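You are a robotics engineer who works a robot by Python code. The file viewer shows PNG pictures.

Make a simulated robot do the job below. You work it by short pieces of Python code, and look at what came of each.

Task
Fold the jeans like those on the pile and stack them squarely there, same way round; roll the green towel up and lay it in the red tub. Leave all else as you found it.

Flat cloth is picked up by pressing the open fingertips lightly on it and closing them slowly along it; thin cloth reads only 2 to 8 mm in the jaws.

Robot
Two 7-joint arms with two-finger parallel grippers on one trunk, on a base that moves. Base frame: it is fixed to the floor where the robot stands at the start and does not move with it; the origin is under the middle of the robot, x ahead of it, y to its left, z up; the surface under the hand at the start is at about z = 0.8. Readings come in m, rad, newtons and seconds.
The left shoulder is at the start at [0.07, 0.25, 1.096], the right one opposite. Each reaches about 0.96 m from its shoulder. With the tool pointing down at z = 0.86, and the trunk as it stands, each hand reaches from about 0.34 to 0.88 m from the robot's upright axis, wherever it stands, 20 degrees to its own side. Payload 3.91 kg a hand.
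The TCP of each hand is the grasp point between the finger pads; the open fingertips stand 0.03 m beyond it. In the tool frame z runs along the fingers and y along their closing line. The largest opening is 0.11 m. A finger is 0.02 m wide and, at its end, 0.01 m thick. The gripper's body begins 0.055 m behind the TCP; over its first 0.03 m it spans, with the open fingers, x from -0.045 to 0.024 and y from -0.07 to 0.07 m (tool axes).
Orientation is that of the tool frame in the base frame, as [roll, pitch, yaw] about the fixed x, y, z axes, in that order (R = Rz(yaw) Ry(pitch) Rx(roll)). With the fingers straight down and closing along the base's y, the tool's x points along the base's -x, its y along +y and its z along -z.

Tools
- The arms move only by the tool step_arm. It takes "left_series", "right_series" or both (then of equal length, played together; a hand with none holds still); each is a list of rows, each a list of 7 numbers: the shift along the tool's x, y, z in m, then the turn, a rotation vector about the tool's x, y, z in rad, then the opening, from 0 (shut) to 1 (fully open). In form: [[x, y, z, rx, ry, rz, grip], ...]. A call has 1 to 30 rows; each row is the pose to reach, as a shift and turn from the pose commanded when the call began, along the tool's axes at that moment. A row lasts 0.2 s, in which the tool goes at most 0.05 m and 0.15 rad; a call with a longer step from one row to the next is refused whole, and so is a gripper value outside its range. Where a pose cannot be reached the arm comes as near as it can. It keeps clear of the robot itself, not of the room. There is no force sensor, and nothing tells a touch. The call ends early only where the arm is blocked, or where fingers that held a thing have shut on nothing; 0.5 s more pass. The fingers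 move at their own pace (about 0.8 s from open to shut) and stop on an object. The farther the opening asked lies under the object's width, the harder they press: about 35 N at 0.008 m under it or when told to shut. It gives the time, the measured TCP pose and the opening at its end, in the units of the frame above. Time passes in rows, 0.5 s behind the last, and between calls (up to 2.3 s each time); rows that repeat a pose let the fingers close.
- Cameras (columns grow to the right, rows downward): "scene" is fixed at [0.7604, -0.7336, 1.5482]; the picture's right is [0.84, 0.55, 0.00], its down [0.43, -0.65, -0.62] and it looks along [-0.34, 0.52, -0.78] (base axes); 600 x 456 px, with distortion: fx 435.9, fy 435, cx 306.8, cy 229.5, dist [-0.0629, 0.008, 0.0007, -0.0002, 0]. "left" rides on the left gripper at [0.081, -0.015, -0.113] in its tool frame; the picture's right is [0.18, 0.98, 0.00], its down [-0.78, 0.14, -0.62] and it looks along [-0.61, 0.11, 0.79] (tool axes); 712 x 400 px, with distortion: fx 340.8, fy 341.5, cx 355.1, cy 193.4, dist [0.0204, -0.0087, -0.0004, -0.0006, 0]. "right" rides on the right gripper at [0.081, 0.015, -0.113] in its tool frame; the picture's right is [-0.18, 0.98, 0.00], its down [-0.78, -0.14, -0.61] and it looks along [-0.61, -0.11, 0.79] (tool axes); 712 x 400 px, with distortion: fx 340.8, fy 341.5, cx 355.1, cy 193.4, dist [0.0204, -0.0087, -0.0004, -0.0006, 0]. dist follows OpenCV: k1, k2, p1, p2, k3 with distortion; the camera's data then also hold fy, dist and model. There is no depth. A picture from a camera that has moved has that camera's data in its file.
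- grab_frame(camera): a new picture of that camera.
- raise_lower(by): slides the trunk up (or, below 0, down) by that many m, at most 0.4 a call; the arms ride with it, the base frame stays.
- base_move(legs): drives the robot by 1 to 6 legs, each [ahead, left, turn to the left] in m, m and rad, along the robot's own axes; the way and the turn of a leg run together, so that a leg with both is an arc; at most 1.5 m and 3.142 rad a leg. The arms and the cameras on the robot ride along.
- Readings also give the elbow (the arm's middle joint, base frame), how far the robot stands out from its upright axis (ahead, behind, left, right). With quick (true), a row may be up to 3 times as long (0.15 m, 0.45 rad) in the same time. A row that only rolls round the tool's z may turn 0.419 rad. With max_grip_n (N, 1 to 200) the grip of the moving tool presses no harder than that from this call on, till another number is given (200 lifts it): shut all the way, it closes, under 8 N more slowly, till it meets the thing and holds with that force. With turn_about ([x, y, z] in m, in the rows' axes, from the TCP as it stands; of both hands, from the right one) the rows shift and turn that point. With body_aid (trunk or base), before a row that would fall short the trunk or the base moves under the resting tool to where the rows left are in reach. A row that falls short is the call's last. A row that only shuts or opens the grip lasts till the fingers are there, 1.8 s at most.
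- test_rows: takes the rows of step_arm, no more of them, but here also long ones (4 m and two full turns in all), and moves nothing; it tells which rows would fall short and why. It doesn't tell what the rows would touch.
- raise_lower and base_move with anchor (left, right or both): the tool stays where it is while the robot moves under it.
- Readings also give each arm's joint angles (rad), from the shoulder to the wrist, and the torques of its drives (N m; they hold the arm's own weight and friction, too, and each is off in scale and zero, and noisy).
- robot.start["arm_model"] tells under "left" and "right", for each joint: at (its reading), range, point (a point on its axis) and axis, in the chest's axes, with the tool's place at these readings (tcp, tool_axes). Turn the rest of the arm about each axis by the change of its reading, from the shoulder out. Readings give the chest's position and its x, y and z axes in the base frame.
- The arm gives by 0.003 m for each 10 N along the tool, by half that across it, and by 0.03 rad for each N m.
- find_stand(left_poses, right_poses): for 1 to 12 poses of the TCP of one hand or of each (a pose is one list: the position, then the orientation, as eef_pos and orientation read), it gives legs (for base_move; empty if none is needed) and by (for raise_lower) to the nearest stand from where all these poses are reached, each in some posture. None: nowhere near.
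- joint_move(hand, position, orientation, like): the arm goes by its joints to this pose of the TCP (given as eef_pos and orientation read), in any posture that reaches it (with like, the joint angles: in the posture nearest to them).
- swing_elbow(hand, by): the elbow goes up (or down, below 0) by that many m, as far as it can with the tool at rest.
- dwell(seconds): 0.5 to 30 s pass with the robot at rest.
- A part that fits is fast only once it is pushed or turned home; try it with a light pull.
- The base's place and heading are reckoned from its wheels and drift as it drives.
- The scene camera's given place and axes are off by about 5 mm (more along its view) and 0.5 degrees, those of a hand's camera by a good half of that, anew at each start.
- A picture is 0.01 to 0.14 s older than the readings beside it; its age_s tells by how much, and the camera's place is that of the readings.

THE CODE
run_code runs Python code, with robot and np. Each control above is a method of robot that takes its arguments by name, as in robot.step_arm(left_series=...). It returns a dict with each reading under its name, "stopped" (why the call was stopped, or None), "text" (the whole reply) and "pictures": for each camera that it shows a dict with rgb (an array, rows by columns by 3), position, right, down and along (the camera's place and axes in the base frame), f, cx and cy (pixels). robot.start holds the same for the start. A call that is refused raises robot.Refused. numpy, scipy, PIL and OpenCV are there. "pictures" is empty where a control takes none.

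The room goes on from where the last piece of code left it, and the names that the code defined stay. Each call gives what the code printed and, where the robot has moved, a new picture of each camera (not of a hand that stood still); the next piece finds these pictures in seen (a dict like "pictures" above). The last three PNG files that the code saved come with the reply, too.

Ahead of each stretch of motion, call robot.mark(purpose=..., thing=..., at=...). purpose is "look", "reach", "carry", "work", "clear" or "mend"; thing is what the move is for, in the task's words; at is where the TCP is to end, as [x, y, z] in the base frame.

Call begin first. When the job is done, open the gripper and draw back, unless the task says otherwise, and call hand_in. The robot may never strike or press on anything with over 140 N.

Request:
begin()

```text
The code runs in /workdir/runs/start0.
time: 0.0
left_eef_pos: [0.4913, 0.1128, 0.9474]
left_orientation: [-3.136, 0.0, -3.137]
left_finger_gap: 0.11
left_joint angles: [1.546, 0.637, -1.421, 2.032, 1.611, -1.696, 1.4]
left_joint torques: [21.88, 0.78, 8.17, -0.54, 0.14, 0.05, -0.1]
left_elbow: [0.403, 0.4719, 1.0898]
right_eef_pos: [0.4436, -0.231, 0.9711]
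right_orientation: [3.136, 0.0, 3.14]
right_finger_gap: 0.11
right_joint angles: [1.637, 0.99, -1.438, 2.229, -1.428, 1.689, -1.888]
right_joint torques: [18.66, -0.44, 7.62, -1.85, -0.36, -0.17, -0.25]
right_elbow: [0.305, -0.5741, 1.1141]
trunk travel left (down, up): [-0.531, 0.409]
robot x, y, heading: [-0.0029, 0.0023, -0.001]
stands out: [0.53, 0.29, 0.54, 0.65]
chest position: [0.0039, -0.0005, 1.0954]
chest axes: [[1.0, 0.0, -0.0037], [0.0, 1.0, 0.0005], [0.0037, -0.0005, 1.0]]
at 0 s; pictures: scene, right, left
```

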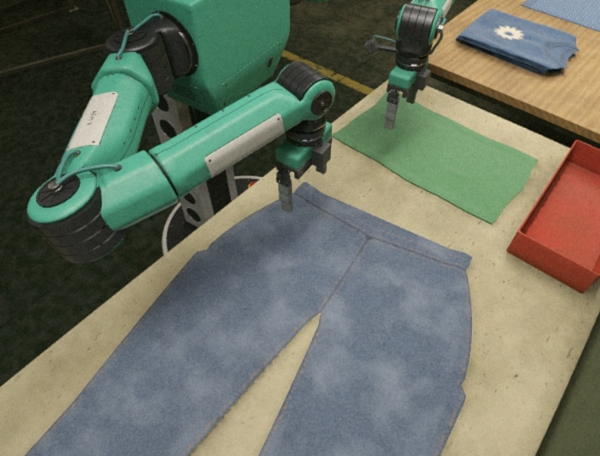

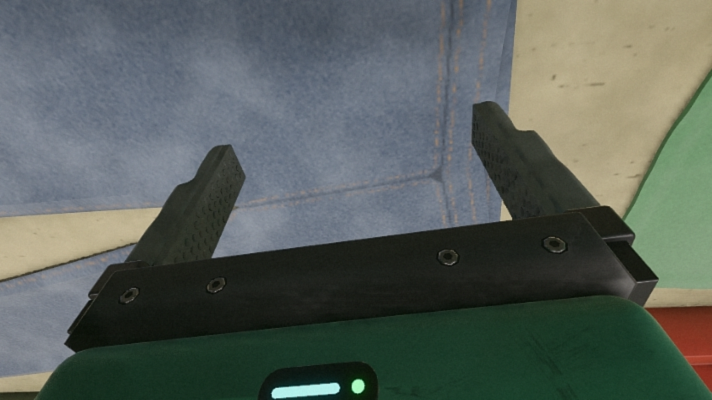

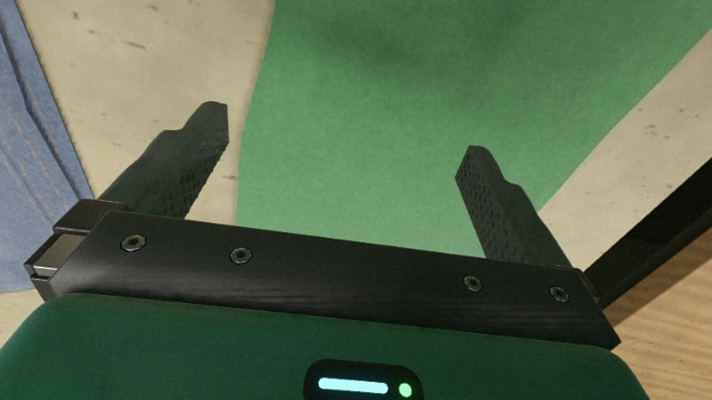

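```python
import cv2, json
from PIL import Image
print(robot.start.keys())
P=robot.start['pictures']
for k,v in P.items():
    print(k,{a:b for a,b in v.items() if a!='rgb'})
print(robot.start['arm_model'])
im=Image.fromarray(P['scene']['rgb']); im.save('s0.png')
im.resize((1800,1368),Image.LANCZOS).save('s0big.png')
im.crop((420,0,600,150)).resize((1440,1200),Image.LANCZOS).save('s0pile.png')
print(robot.start['text'])
```

```text
dict_keys(['stopped', 'text', 'time', 'left_eef_pos', 'left_orientation', 'left_finger_gap', 'left_joint angles', 'left_joint torques', 'left_elbow', 'right_eef_pos', 'right_orientation', 'right_finger_gap', 'right_joint angles', 'right_joint torques', 'right_elbow', 'trunk travel left (down, up)', 'robot x, y, heading', 'stands out', 'chest position', 'chest axes', 'pictures', 'arm_model'])
scene {'position': array([ 0.7604, -0.7336,  1.5482]), 'right': array([0.8377, 0.5461, 0.    ]), 'down': array([ 0.4263, -0.654 , -0.6249]), 'along': array([-0.3412,  0.5235, -0.7807]), 'f': 435.9, 'cx': 306.8, 'cy': 229.5, 'fy': 435.0, 'dist': array([-0.0629,  0.008 ,  0.0007, -0.0002,  0.    ]), 'model': 'radial', 'age_s': 0.111}
right {'position': array([ 0.3643, -0.2165,  1.0841]), 'right': array([0.1799, 0.9837, 0.0053]), 'down': array([ 0.7753, -0.1452,  0.6147]), 'along': array([ 0.6055, -0.1065, -0.7887]), 'f': 340.8, 'cx': 355.1, 'cy': 193.4, 'fy': 341.5, 'dist': array([ 0.0204, -0.0087, -0.0004, -0.0006,  0.    ]), 'model': 'radial', 'age_s': 0.137}
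left {'position': array([0.4094, 0.0982, 1.0602]), 'right': array([-0.183 ,  0.9831, -0.0047]), 'down': array([0.7746, 0.1471, 0.615 ]), 'along': array([ 0.6054,  0.1089, -0.7885]), 'f': 340.8, 'cx': 355.1, 'cy': 193.4, 'fy': 341.5, 'dist': array([ 0.0204, -0.0087, -0.0004, -0.0006,  0.    ]), 'model': 'radial', 'age_s': 0.131}
{'left': {'at': [1.54566, 0.63635, -1.42017, 2.03069, 1.61042, -1.69594, 1.39993], 'range': [[-1.15192, 2.96706], [-0.40143, 2.56563], [-2.56563, 2.56563], [0.03491, 2.51327], [-2.86234, 2.86234], [-2.00713, 2.00713], [-3.00197, 3.00197]], 'point': [[0.066, 0.1749, 0.0005], [0.066, 0.2505, 0.0005], [0.1625, 0.3218, -0.0017], [0.3994, 0.4723, -0.0038], [0.4395, 0.3603, 0.0126], [0.4829, 0.1147, 0.0457], [0.4833, 0.1144, -0.0093]], 'axis': [[0.0, -1.0, 0.0005], [0.0215, 0.0005, 0.9998], [-0.8041, -0.5943, 0.0176], [0.0679, -0.1212, -0.9903], [-0.1724, 0.9762, -0.1313], [-0.9846, -0.1746, -0.0061], [-0.0071, 0.0054, 1.0]], 'slides': [False, False, False, False, False, False, False], 'tcp': [0.4842, 0.1137, -0.1443], 'tool_axes': [[-1.0, -0.0047, -0.0071], [-0.0047, 1.0, -0.0054], [0.0071, -0.0054, -1.0]]}, 'right': {'at': [1.63677, 0.99013, -1.43885, 2.22966, -1.42803, 1.69018, -1.88845], 'range': [[-1.15192, 2.96706], [-0.40143, 2.56563], [-2.56563, 2.56563], [0.03491, 2.51327], [-2.86234, 2.86234], [-2.00713, 2.00713], [-3.00197, 3.00197]], 'point': [[0.066, -0.1739, 0.0007], [0.066, -0.2495, 0.0007], [0.1317, -0.3498, 0.0053], [0.3013, -0.573, 0.0199], [0.3568, -0.468, 0.0377], [0.4352, -0.2311, 0.0693], [0.4355, -0.2308, 0.0143]], 'axis': [[0.0, -1.0, 0.0005], [0.0696, -0.0005, -0.9976], [0.5473, -0.836, 0.0386], [-0.1788, -0.0717, 0.9813], [0.3114, 0.9419, 0.1256], [-0.9492, 0.3145, -0.005], [0.0068, 0.0046, -1.0]], 'slides': [False, False, False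, False, False, False, False], 'tcp': [0.4365, -0.2302, -0.1207], 'tool_axes': [[-1.0, 0.0022, -0.0068], [0.0022, 1.0, 0.0047], [0.0068, 0.0046, -1.0]]}}
time: 0.0
left_eef_pos: [0.4913, 0.1128, 0.9474]
left_orientation: [-3.136, 0.0, -3.137]
left_finger_gap: 0.11
left_joint angles: [1.546, 0.637, -1.421, 2.032, 1.611, -1.696, 1.4]
left_joint torques: [21.88, 0.78, 8.17, -0.54, 0.14, 0.05, -0.1]
left_elbow: [0.403, 0.4719, 1.0898]
right_eef_pos: [0.4436, -0.231, 0.9711]
right_orientation: [3.136, 0.0, 3.14]
right_finger_gap: 0.11
right_joint angles: [1.637, 0.99, -1.438, 2.229, -1.428, 1.689, -1.888]
right_joint torques: [18.66, -0.44, 7.62, -1.85, -0.36, -0.17, -0.25]
right_elbow: [0.305, -0.5741, 1.1141]
trunk travel left (down, up): [-0.531, 0.409]
robot x, y, heading: [-0.0029, 0.0023, -0.001]
stands out: [0.53, 0.29, 0.54, 0.65]
chest position: [0.0039, -0.0005, 1.0954]
chest axes: [[1.0, 0.0, -0.0037], [0.0, 1.0, 0.0005], [0.0037, -0.0005, 1.0]]
at 0 s; pictures: s0.png, s0big.png, s0pile.png
```

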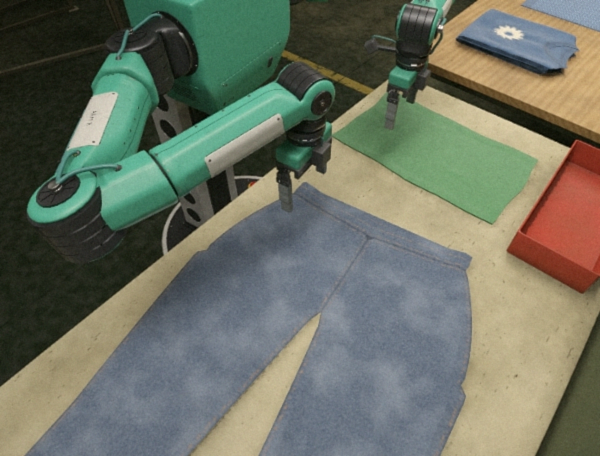

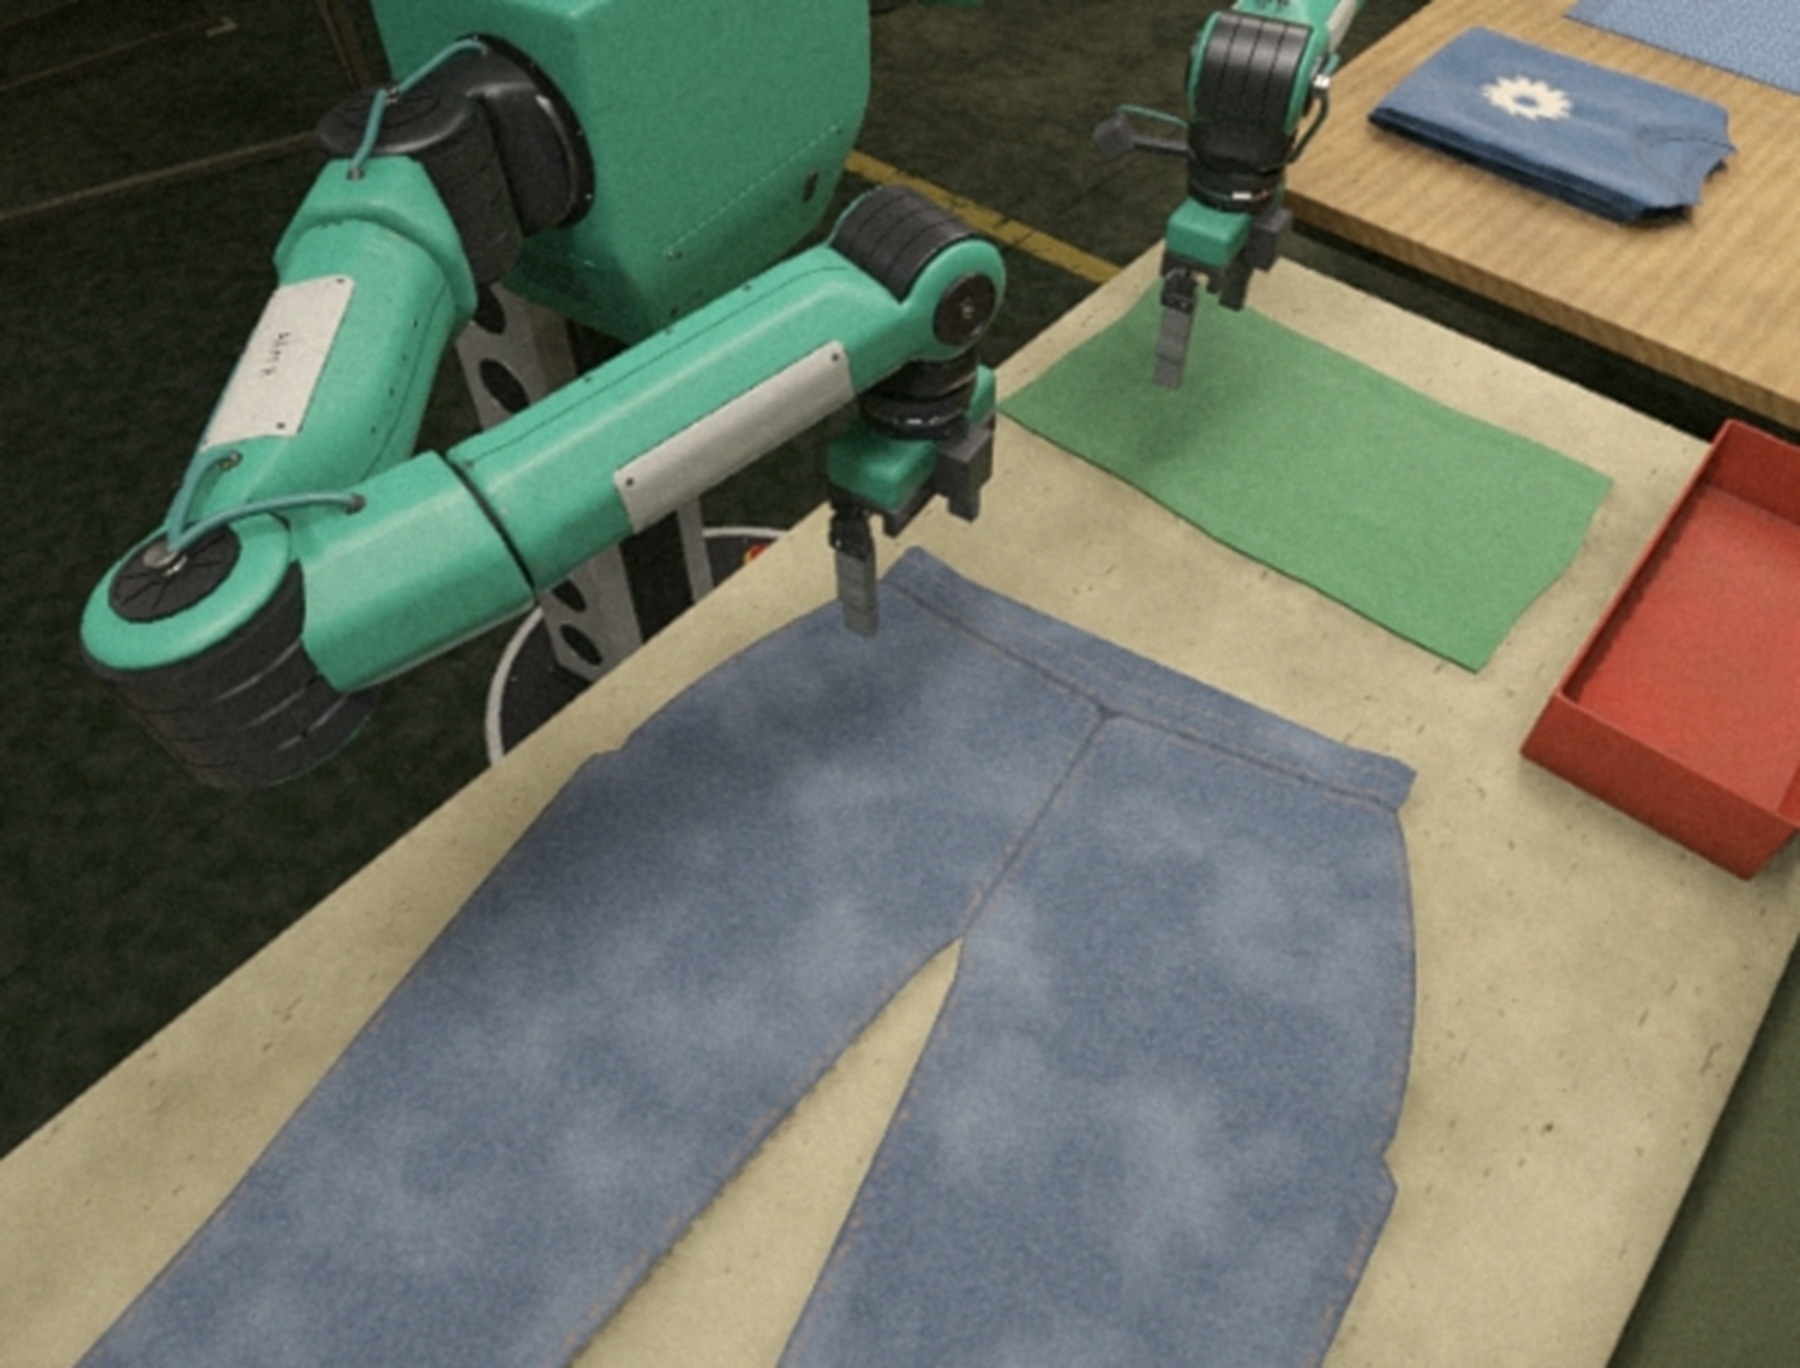

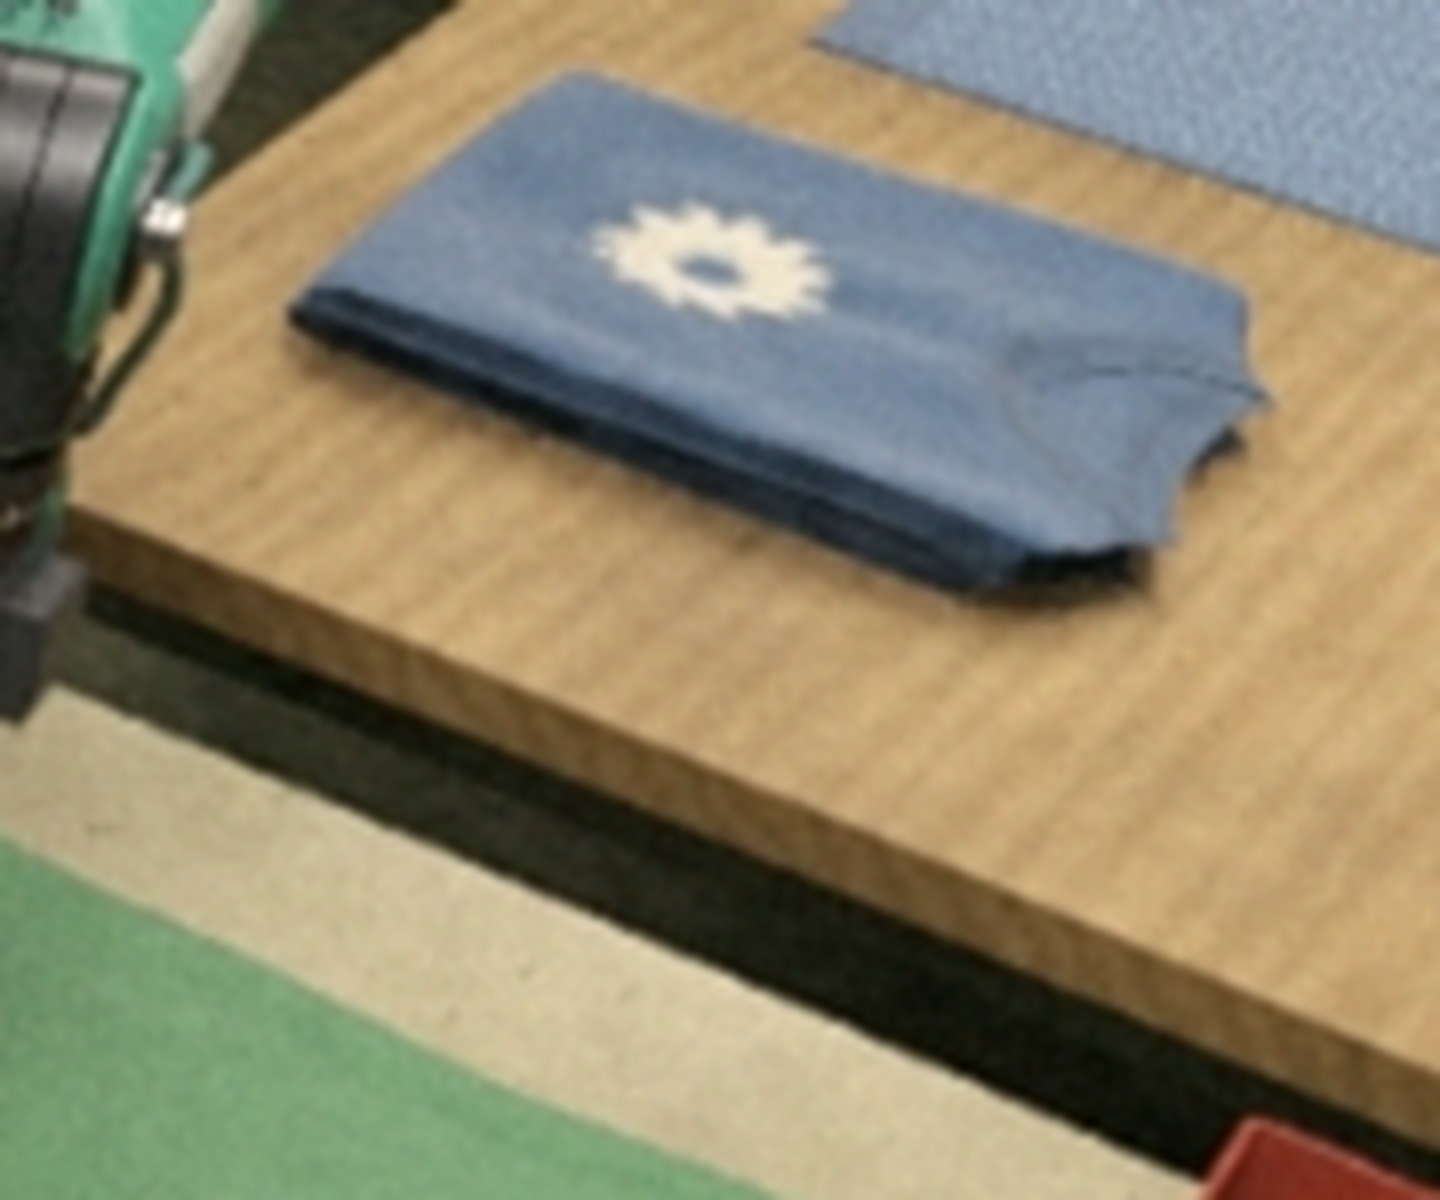

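```python
from scipy.spatial.transform import Rotation as Rot
def camK(p):
    return np.array([[p['f'],0,p['cx']],[0,p.get('fy',p['f']),p['cy']],[0,0,1.]])
def camR(p): return np.array([p['right'],p['down'],p['along']])
def proj(p,X):
    X=np.atleast_2d(np.array(X,float))
    c=(X-p['position'])@camR(p).T
    z=np.maximum(c[:,2],1e-6)
    x=c[:,0]/z;y=c[:,1]/z
    k1,k2,p1,p2,k3=p['dist']
    r2=x*x+y*y
    rad=1+k1*r2+k2*r2**2+k3*r2**3
    xd=x*rad+2*p1*x*y+p2*(r2+2*x*x); yd=y*rad+p1*(r2+2*y*y)+2*p2*x*y
    uv=np.stack([p['f']*xd+p['cx'],p['fy']*yd+p['cy']],1)
    uv[(c[:,2]<0.01)|(r2>2.5)]=-1000
    return uv
def ray(p,u,v):
    n=cv2.undistortPoints(np.array([[[u,v]]],float),camK(p),np.array(p['dist']))[0,0]
    d=camR(p).T@np.array([n[0],n[1],1]); return d/np.linalg.norm(d)
def bp(p,u,v,z=0.8):
    d=ray(p,u,v); t=(z-p['position'][2])/d[2]; return p['position']+t*d
def tri(obs):
    A=np.zeros((3,3));b=np.zeros(3)
    for p,u,v in obs:
        d=ray(p,u,v);M=np.eye(3)-np.outer(d,d);A+=M;b+=M@p['position']
    X=np.linalg.solve(A,b)
    return X,[np.round(proj(p,X)[0]-[u,v],1) for p,u,v in obs]
def topdown(p,x0,x1,y0,y1,z=0.8,res=0.001,grid=0.1,name=None):
    # up = +x, left = +y
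    xs=np.arange(x1,x0,-res); ys=np.arange(y1,y0,-res)
    XX,YY=np.meshgrid(xs,ys,indexing='ij')
    uv=proj(p,np.stack([XX.ravel(),YY.ravel(),np.full(XX.size,z)],1)).astype(np.float32)
    out=cv2.remap(p['rgb'],uv[:,0].reshape(XX.shape),uv[:,1].reshape(XX.shape),cv2.INTER_CUBIC)
    out=np.ascontiguousarray(out)
    if grid:
        ov=out.copy()
        for x in np.arange(np.ceil(x0/grid)*grid,x1,grid):
            r=int(round((x1-x)/res)); cv2.line(ov,(0,r),(out.shape[1],r),(255,255,0),1)
        for y in np.arange(np.ceil(y0/grid)*grid,y1,grid):
            c=int(round((y1-y)/res)); cv2.line(ov,(c,0),(c,out.shape[0]),(255,255,0),1)
        out=cv2.addWeighted(ov,0.35,out,0.65,0)
        for x in np.arange(np.ceil(x0/grid)*grid,x1,grid):
            r=int(round((x1-x)/res)); cv2.putText(out,'%.2f'%x,(2,r-2),0,0.45,(255,255,255),1)
        for y in np.arange(np.ceil(y0/grid)*grid,y1,grid):
            c=int(round((y1-y)/res)); cv2.putText(out,'%.2f'%y,(c+2,12),0,0.45,(255,255,255),1)
    if name: Image.fromarray(out).save(name)
    return out
S0=P['scene']
topdown(S0,0.1,1.2,-1.1,1.1,res=0.0013,name='td.png')
topdown(P['right'],0.2,1.2,-0.8,0.4,res=0.0013,name='tdr.png')
topdown(P['left'],0.2,1.2,-0.4,0.8,res=0.0013,name='tdl.png')
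```

```text
at 0 s; pictures: td.png, tdr.png, tdl.png
```

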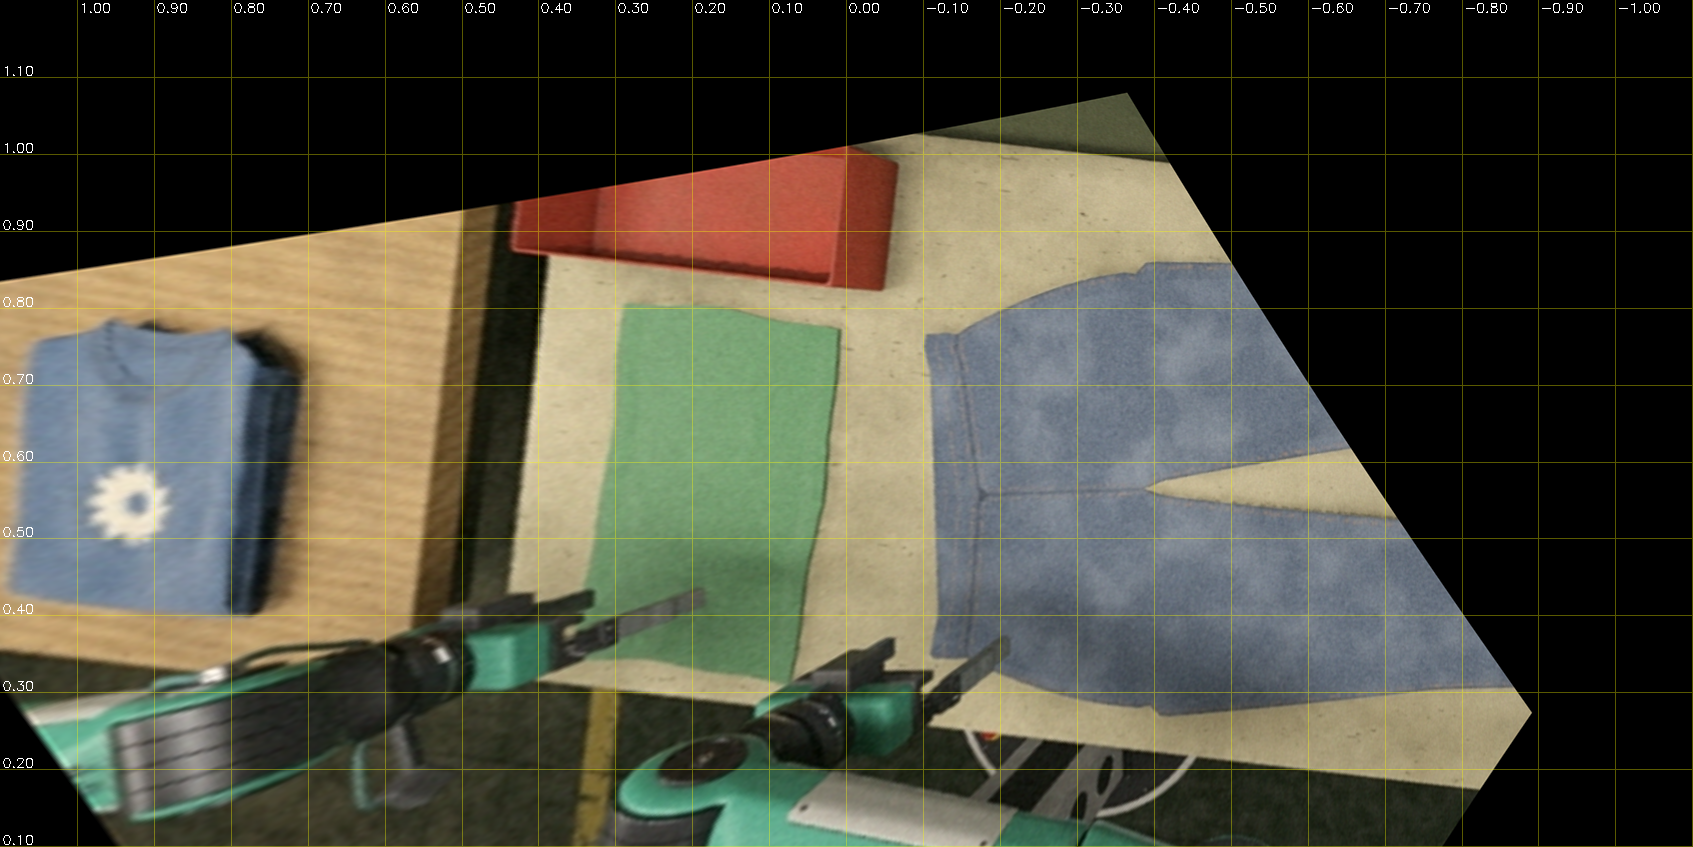

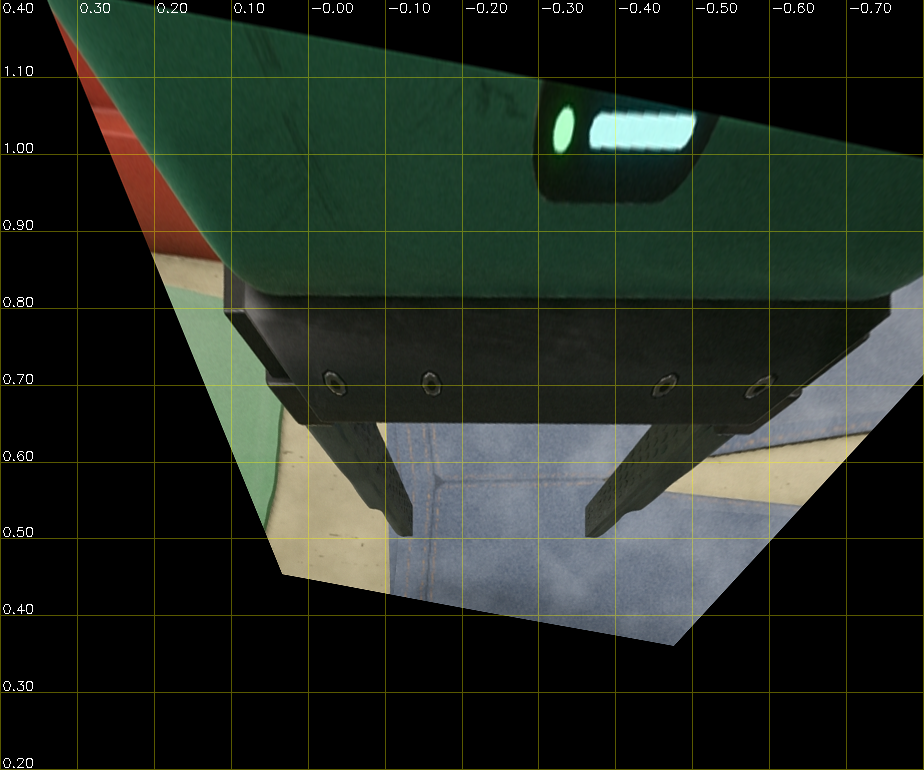

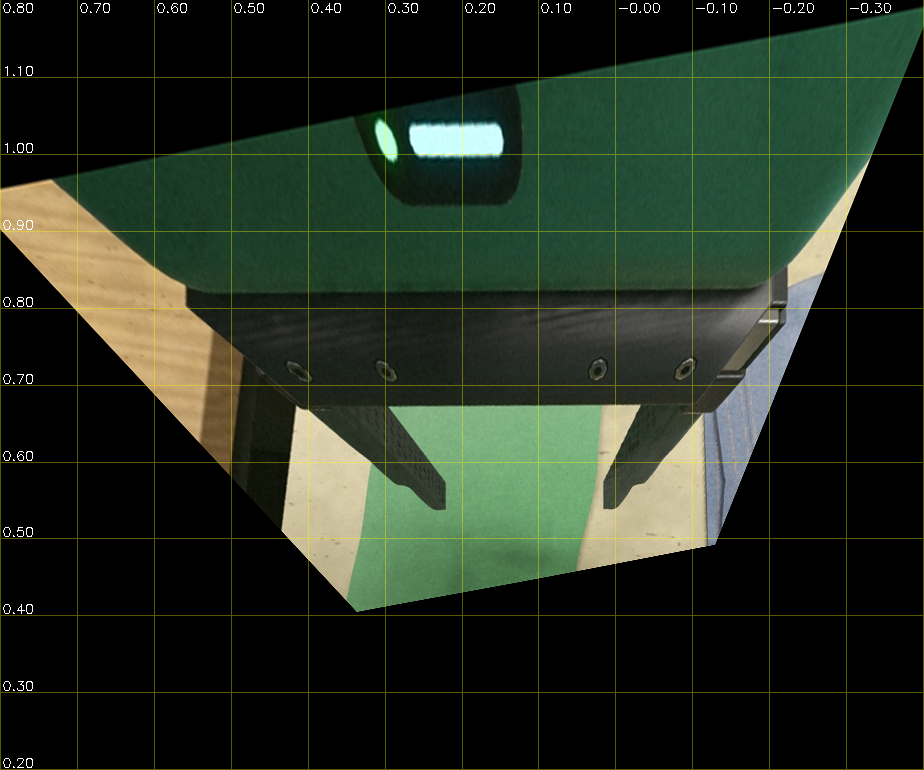

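```python
from scipy.spatial.transform import Slerp
last=robot.start
def Rrpy(o): return Rot.from_euler('xyz',o)
def meas(h,r=None):
    r=r or last
    return np.array(r[h+'_eef_pos'],float),Rrpy(r[h+'_orientation'])
cmd={h:[*meas(h),1.0] for h in('left','right')}
def sync(h=None):
    for k in ([h] if h else ['left','right']):
        p,R=meas(k); cmd[k][0]=p; cmd[k][1]=R
DOWN=Rot.from_matrix(np.diag([-1.,1,-1]))
def ori(yaw=0,rx=0,ry=0):
    # fingers down, yawed about z (deg), then leaned about base x and base y (deg)
    return Rot.from_euler('y',ry,degrees=True)*Rot.from_euler('x',rx,degrees=True)*Rot.from_euler('z',yaw,degrees=True)*DOWN
def torows(h,poses):
    p0,R0,_=cmd[h]
    return [[*map(float,R0.inv().apply(p-p0)),*map(float,(R0.inv()*R).as_rotvec()),float(np.clip(g,0,1))] for p,R,g in poses]
def nsteps(a,b,v=0.04,w=0.12):
    return int(max(1,np.ceil(np.linalg.norm(b[0]-a[0])/v),np.ceil((a[1].inv()*b[1]).magnitude()/w)))
def lerp(a,b,n,ease=False):
    out=[];rv=(a[1].inv()*b[1]).as_rotvec()
    for i in range(1,n+1):
        t=i/n
        if ease: t=0.5*t+0.5*(0.5-0.5*np.cos(np.pi*t))
        out.append((a[0]+(b[0]-a[0])*t,a[1]*Rot.from_rotvec(rv*t),a[2]+(b[2]-a[2])*t))
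    return out
def W(p,R,g): return (np.array(p,float),R,g)
def plan(L=None,R=None,v=0.04,w=0.12,ns=None):
    # L,R: equal-length waypoint lists
    o={'left':[],'right':[]}; wp={'left':L,'right':R}; hs=[h for h in wp if wp[h]]
    cur={h:tuple(cmd[h]) for h in hs}
    for i in range(len(wp[hs[0]])):
        n=max(nsteps(cur[h],wp[h][i],v,w) for h in hs)
        if ns and ns[i]: n=max(n,ns[i])
        for h in hs:
            o[h]+=lerp(cur[h],wp[h][i],n); cur[h]=wp[h][i]
    return {h:o[h] for h in hs}
def show(r):
    for h in('left','right'):
        print(h,np.round(r[h+'_eef_pos'],4),np.round(r[h+'_orientation'],3),'gap',r[h+'_finger_gap'],'err',np.round(np.array(r[h+'_eef_pos'])-cmd[h][0],4),'q',r[h+'_joint angles'],'elb',r[h+'_elbow'])
    print('t',r['time'],'base',r['robot x, y, heading'],'chest',r['chest position'],'stopped',r['stopped'])
def run(pl,verbose=True,**kw):
    global last
    n=len(next(iter(pl.values())))
    nch=int(np.ceil(n/30)); sz=int(np.ceil(n/nch))
    for i in range(0,n,sz):
        a={h+'_series':torows(h,pl[h][i:i+sz]) for h in pl}
        r=robot.step_arm(**a,**kw); last=r
        for h in pl: cmd[h]=list(pl[h][min(i+sz,n)-1])
        if r['stopped']:
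            print('STOPPED',r['stopped']); print(r['text']); sync(); break
    if verbose: show(r)
    return r
def test(pl):
    n=len(next(iter(pl.values())))
    idx=np.unique(np.linspace(0,n-1,min(n,30)).round().astype(int))
    r=robot.test_rows(**{h+'_series':torows(h,[pl[h][i] for i in idx]) for h in pl})
    print(n,'rows;',r['text']); return r
pl=plan(L=[W([0.42,0.45,1.33],ori(0,35,0),1)],R=[W([0.36,-0.55,1.36],ori(0,-30,0),1)])
print(pl['left'][-1][1].apply([0,0,1]),pl['right'][-1][1].apply([0,0,1]))
test(pl)
```

```text
[-1.21174452e-19  5.73576436e-01 -8.19152044e-01] [-1.01453204e-19 -5.00000000e-01 -8.66025404e-01]
13 rows; left hand would fall short: row 12, 13 (row 12: joint 1, 6 at its end (1 is at the shoulder); short by 0.033 m and 0.035 rad; another posture of the arm reaches the last pose; with body_aid the robot looks for a place from which the rows are in reach)
right hand would fall short: row 8, 9, 10, 11, 12, 13 (row 8: joint 1, 6 at its end (1 is at the shoulder); short by 0.005 m and 0.0 rad; another posture of the arm reaches the last pose; with body_aid the robot looks for a place from which the rows are in reach)
at 0 s; pictures: scene
```

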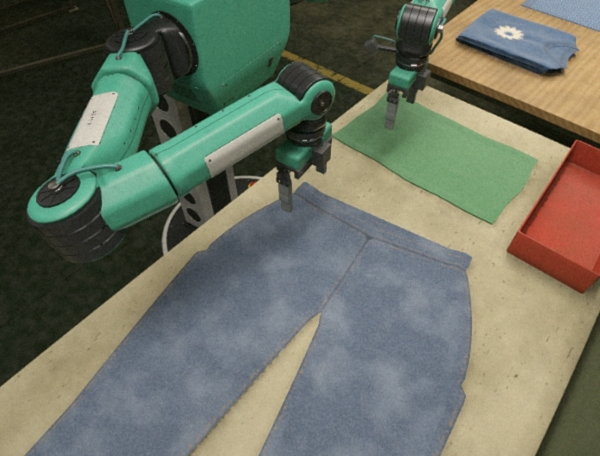

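```python
for z in (1.25,1.18,1.1):
    pl=plan(L=[W([0.42,0.45,z],ori(0,35,0),1)],R=[W([0.36,-0.55,z],ori(0,-30,0),1)])
    test(pl)
```

```text
12 rows; left hand would fall short: row 12 (row 12: joint 1, 6 at its end (1 is at the shoulder); short by 0.023 m and 0.035 rad; another posture of the arm reaches the last pose; with body_aid the robot looks for a place from which the rows are in reach)
right hand would fall short: row 9, 10, 11, 12 (row 9: joint 1, 6 at its end (1 is at the shoulder); short by 0.032 m and 0.035 rad; another posture of the arm reaches the last pose; with body_aid the robot looks for a place from which the rows are in reach)
11 rows; right hand would fall short: row 9, 10, 11 (row 9: joint 1, 6 at its end (1 is at the shoulder); short by 0.037 m and 0.052 rad; another posture of the arm reaches the last pose; with body_aid the robot looks for a place from which the rows are in reach)
10 rows; right hand would fall short: row 8, 9, 10 (row 8: joint 1, 3, 6 at its end (1 is at the shoulder); short by 0.01 m and 0.017 rad; another posture of the arm reaches the last pose; with body_aid the robot looks for a place from which the rows are in reach)
at 0 s; pictures: scene
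```

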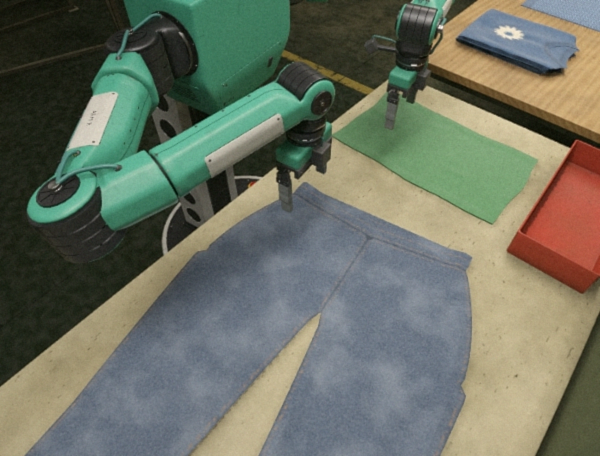

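```python
AM=robot.start['arm_model']
def fk(h,q):
    m=AM[h]; R=np.eye(3); t=np.zeros(3); pts=[]
    for i in range(7):
        a=np.array(m['axis'][i]); a/=np.linalg.norm(a); p=np.array(m['point'][i])
        pts.append(R@p+t)
        Ri=Rot.from_rotvec(a*(q[i]-m['at'][i])).as_matrix()
        t=R@(p-Ri@p)+t; R=R@Ri
    return R@np.array(m['tcp'])+t, R@np.array(m['tool_axes']).T, pts
def oriT(yaw,tilt):
    # yaw about z, fingers tilted outward (toward where the camera looks) by tilt deg
    return Rot.from_euler('z',yaw,degrees=True)*Rot.from_euler('y',-tilt,degrees=True)*DOWN
print(oriT(-70,20).apply([0,0,1]))
for z in (1.35,1.25):
    pl=plan(L=[W([0.48,0.55,z],oriT(75,25),1)],R=[W([0.48,-0.55,z],oriT(-80,22),1)])
    test(pl)
    pl=plan(L=[W([0.42,0.65,z],ori(0,30,0),1)],R=[W([0.35,-0.75,z],ori(0,-25,0),1)])
    test(pl)
```

```text
[ 0.11697778 -0.3213938  -0.93969262]
15 rows; every row is in reach
17 rows; left hand would fall short: row 13, 14, 15, 16, 17 (row 13: joint 1, 6 at its end (1 is at the shoulder); short by 0.031 m and 0.017 rad; another posture of the arm reaches the last pose; with body_aid the robot looks for a place from which the rows are in reach)
right hand would fall short: row 9, 10, 11, 12, 13, 14, 15, 16, 17 (row 9: joint 1, 6 at its end (1 is at the shoulder); short by 0.033 m and 0.017 rad; another posture of the arm reaches the last pose; with body_aid the robot looks for a place from which the rows are in reach)
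14 rows; every row is in reach
16 rows; left hand would fall short: row 13, 14, 15, 16 (row 13: joint 1, 3, 6 at its end (1 is at the shoulder); short by 0.016 m and 0.017 rad; another posture of the arm reaches the last pose; with body_aid the robot looks for a place from which the rows are in reach)
right hand would fall short: row 9, 10, 11, 12, 13, 14, 15, 16 (row 9: joint 1, 6 at its end (1 is at the shoulder); short by 0.033 m and 0.017 rad; another posture of the arm reaches the last pose; with body_aid the robot looks for a place from which the rows are in reach)
at 0 s; pictures: scene
```

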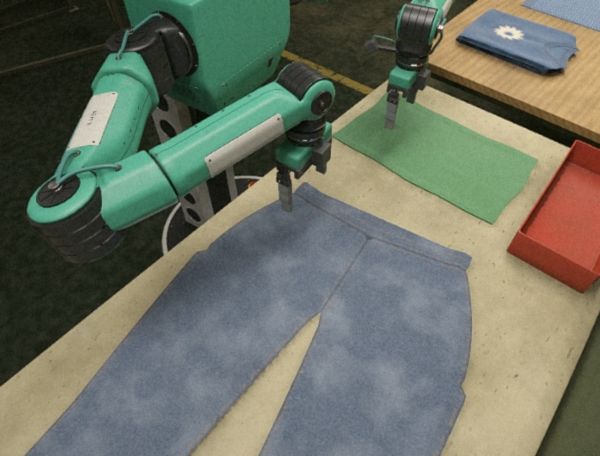

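```python
robot.mark(purpose='look',thing='the pile and the jeans',at=[0.48,-0.55,1.35])
pl=plan(L=[W([0.48,0.55,1.35],oriT(78,28),1)],R=[W([0.48,-0.55,1.35],oriT(-85,22),1)],v=0.045,w=0.14)
r=run(pl)
```

```text
left [0.4789 0.5505 1.3503] [-3.14   0.49  -1.779] gap 0.11 err [-0.0011  0.0005  0.0003] q [2.927, 0.894, -2.419, 1.415, 1.684, -2.014, 1.45] elb [0.14, 0.553, 1.348]
right [ 0.4789 -0.5488  1.3506] [-3.138  0.386  1.658] gap 0.11 err [-0.0011  0.0012  0.0006] q [2.936, 0.834, -2.512, 1.33, -1.311, 2.016, -1.609] elb [0.1419, -0.5381, 1.364]
t 4.0 base [-0.0029, 0.0023, -0.001] chest [0.0028, -0.0, 1.0957] stopped None
at 4 s; pictures: scene, right, left
```

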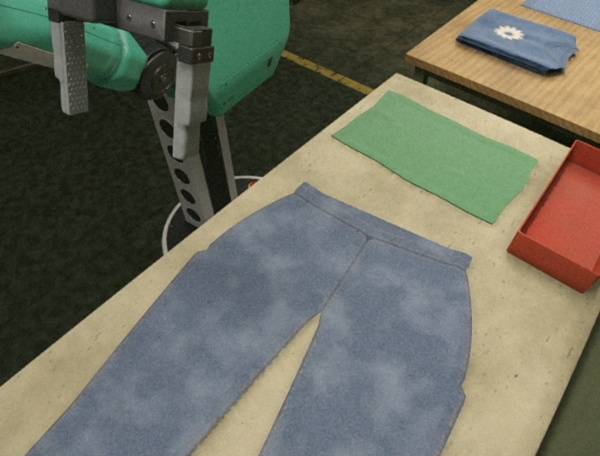

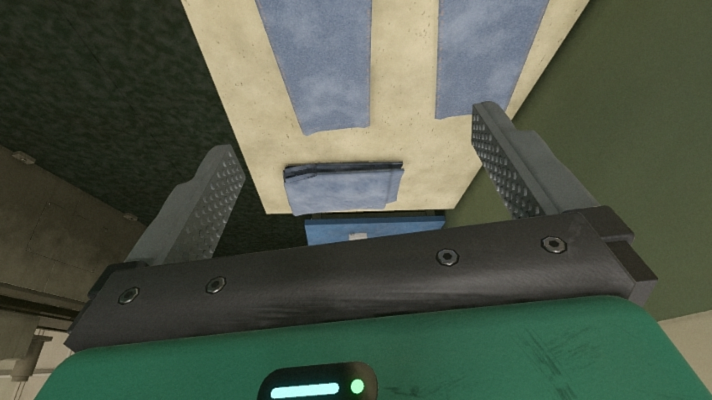

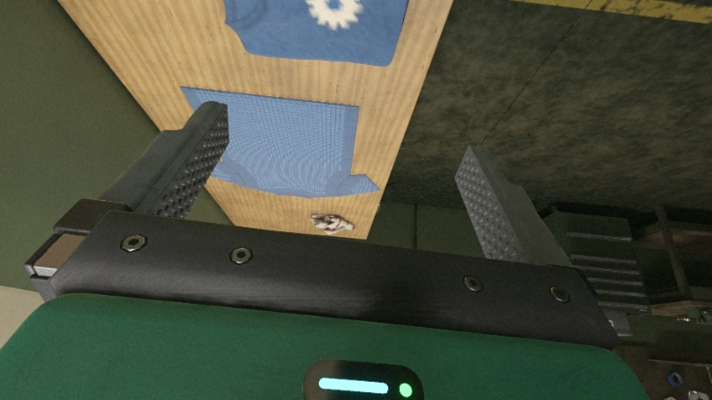

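```python
K1=dict(seen)
S1=seen['scene']
a=topdown(seen['right'],-0.1,1.1,-1.9,-0.6,res=0.001,name='tdr.png')
Image.fromarray(seen['right']['rgb']).crop((250,100,480,250)).rotate(180).resize((1610,1050),Image.LANCZOS).save('pile.png')
b=topdown(seen['scene'],0.0,1.1,-1.9,0.5,res=0.0014,grid=0.1)
c=topdown(seen['right'],0.0,1.1,-1.9,0.5,res=0.0014,grid=0.1)
n=int((0.5+0.8)/0.0014)
m=b.copy(); mask=(c.sum(2)>130); mask[:,:int((0.5+0.72)/0.0014)]=False; m[mask]=c[mask]
Image.fromarray(m).save('all.png')
```

```text
at 4 s; pictures: tdr.png, pile.png, all.png
```

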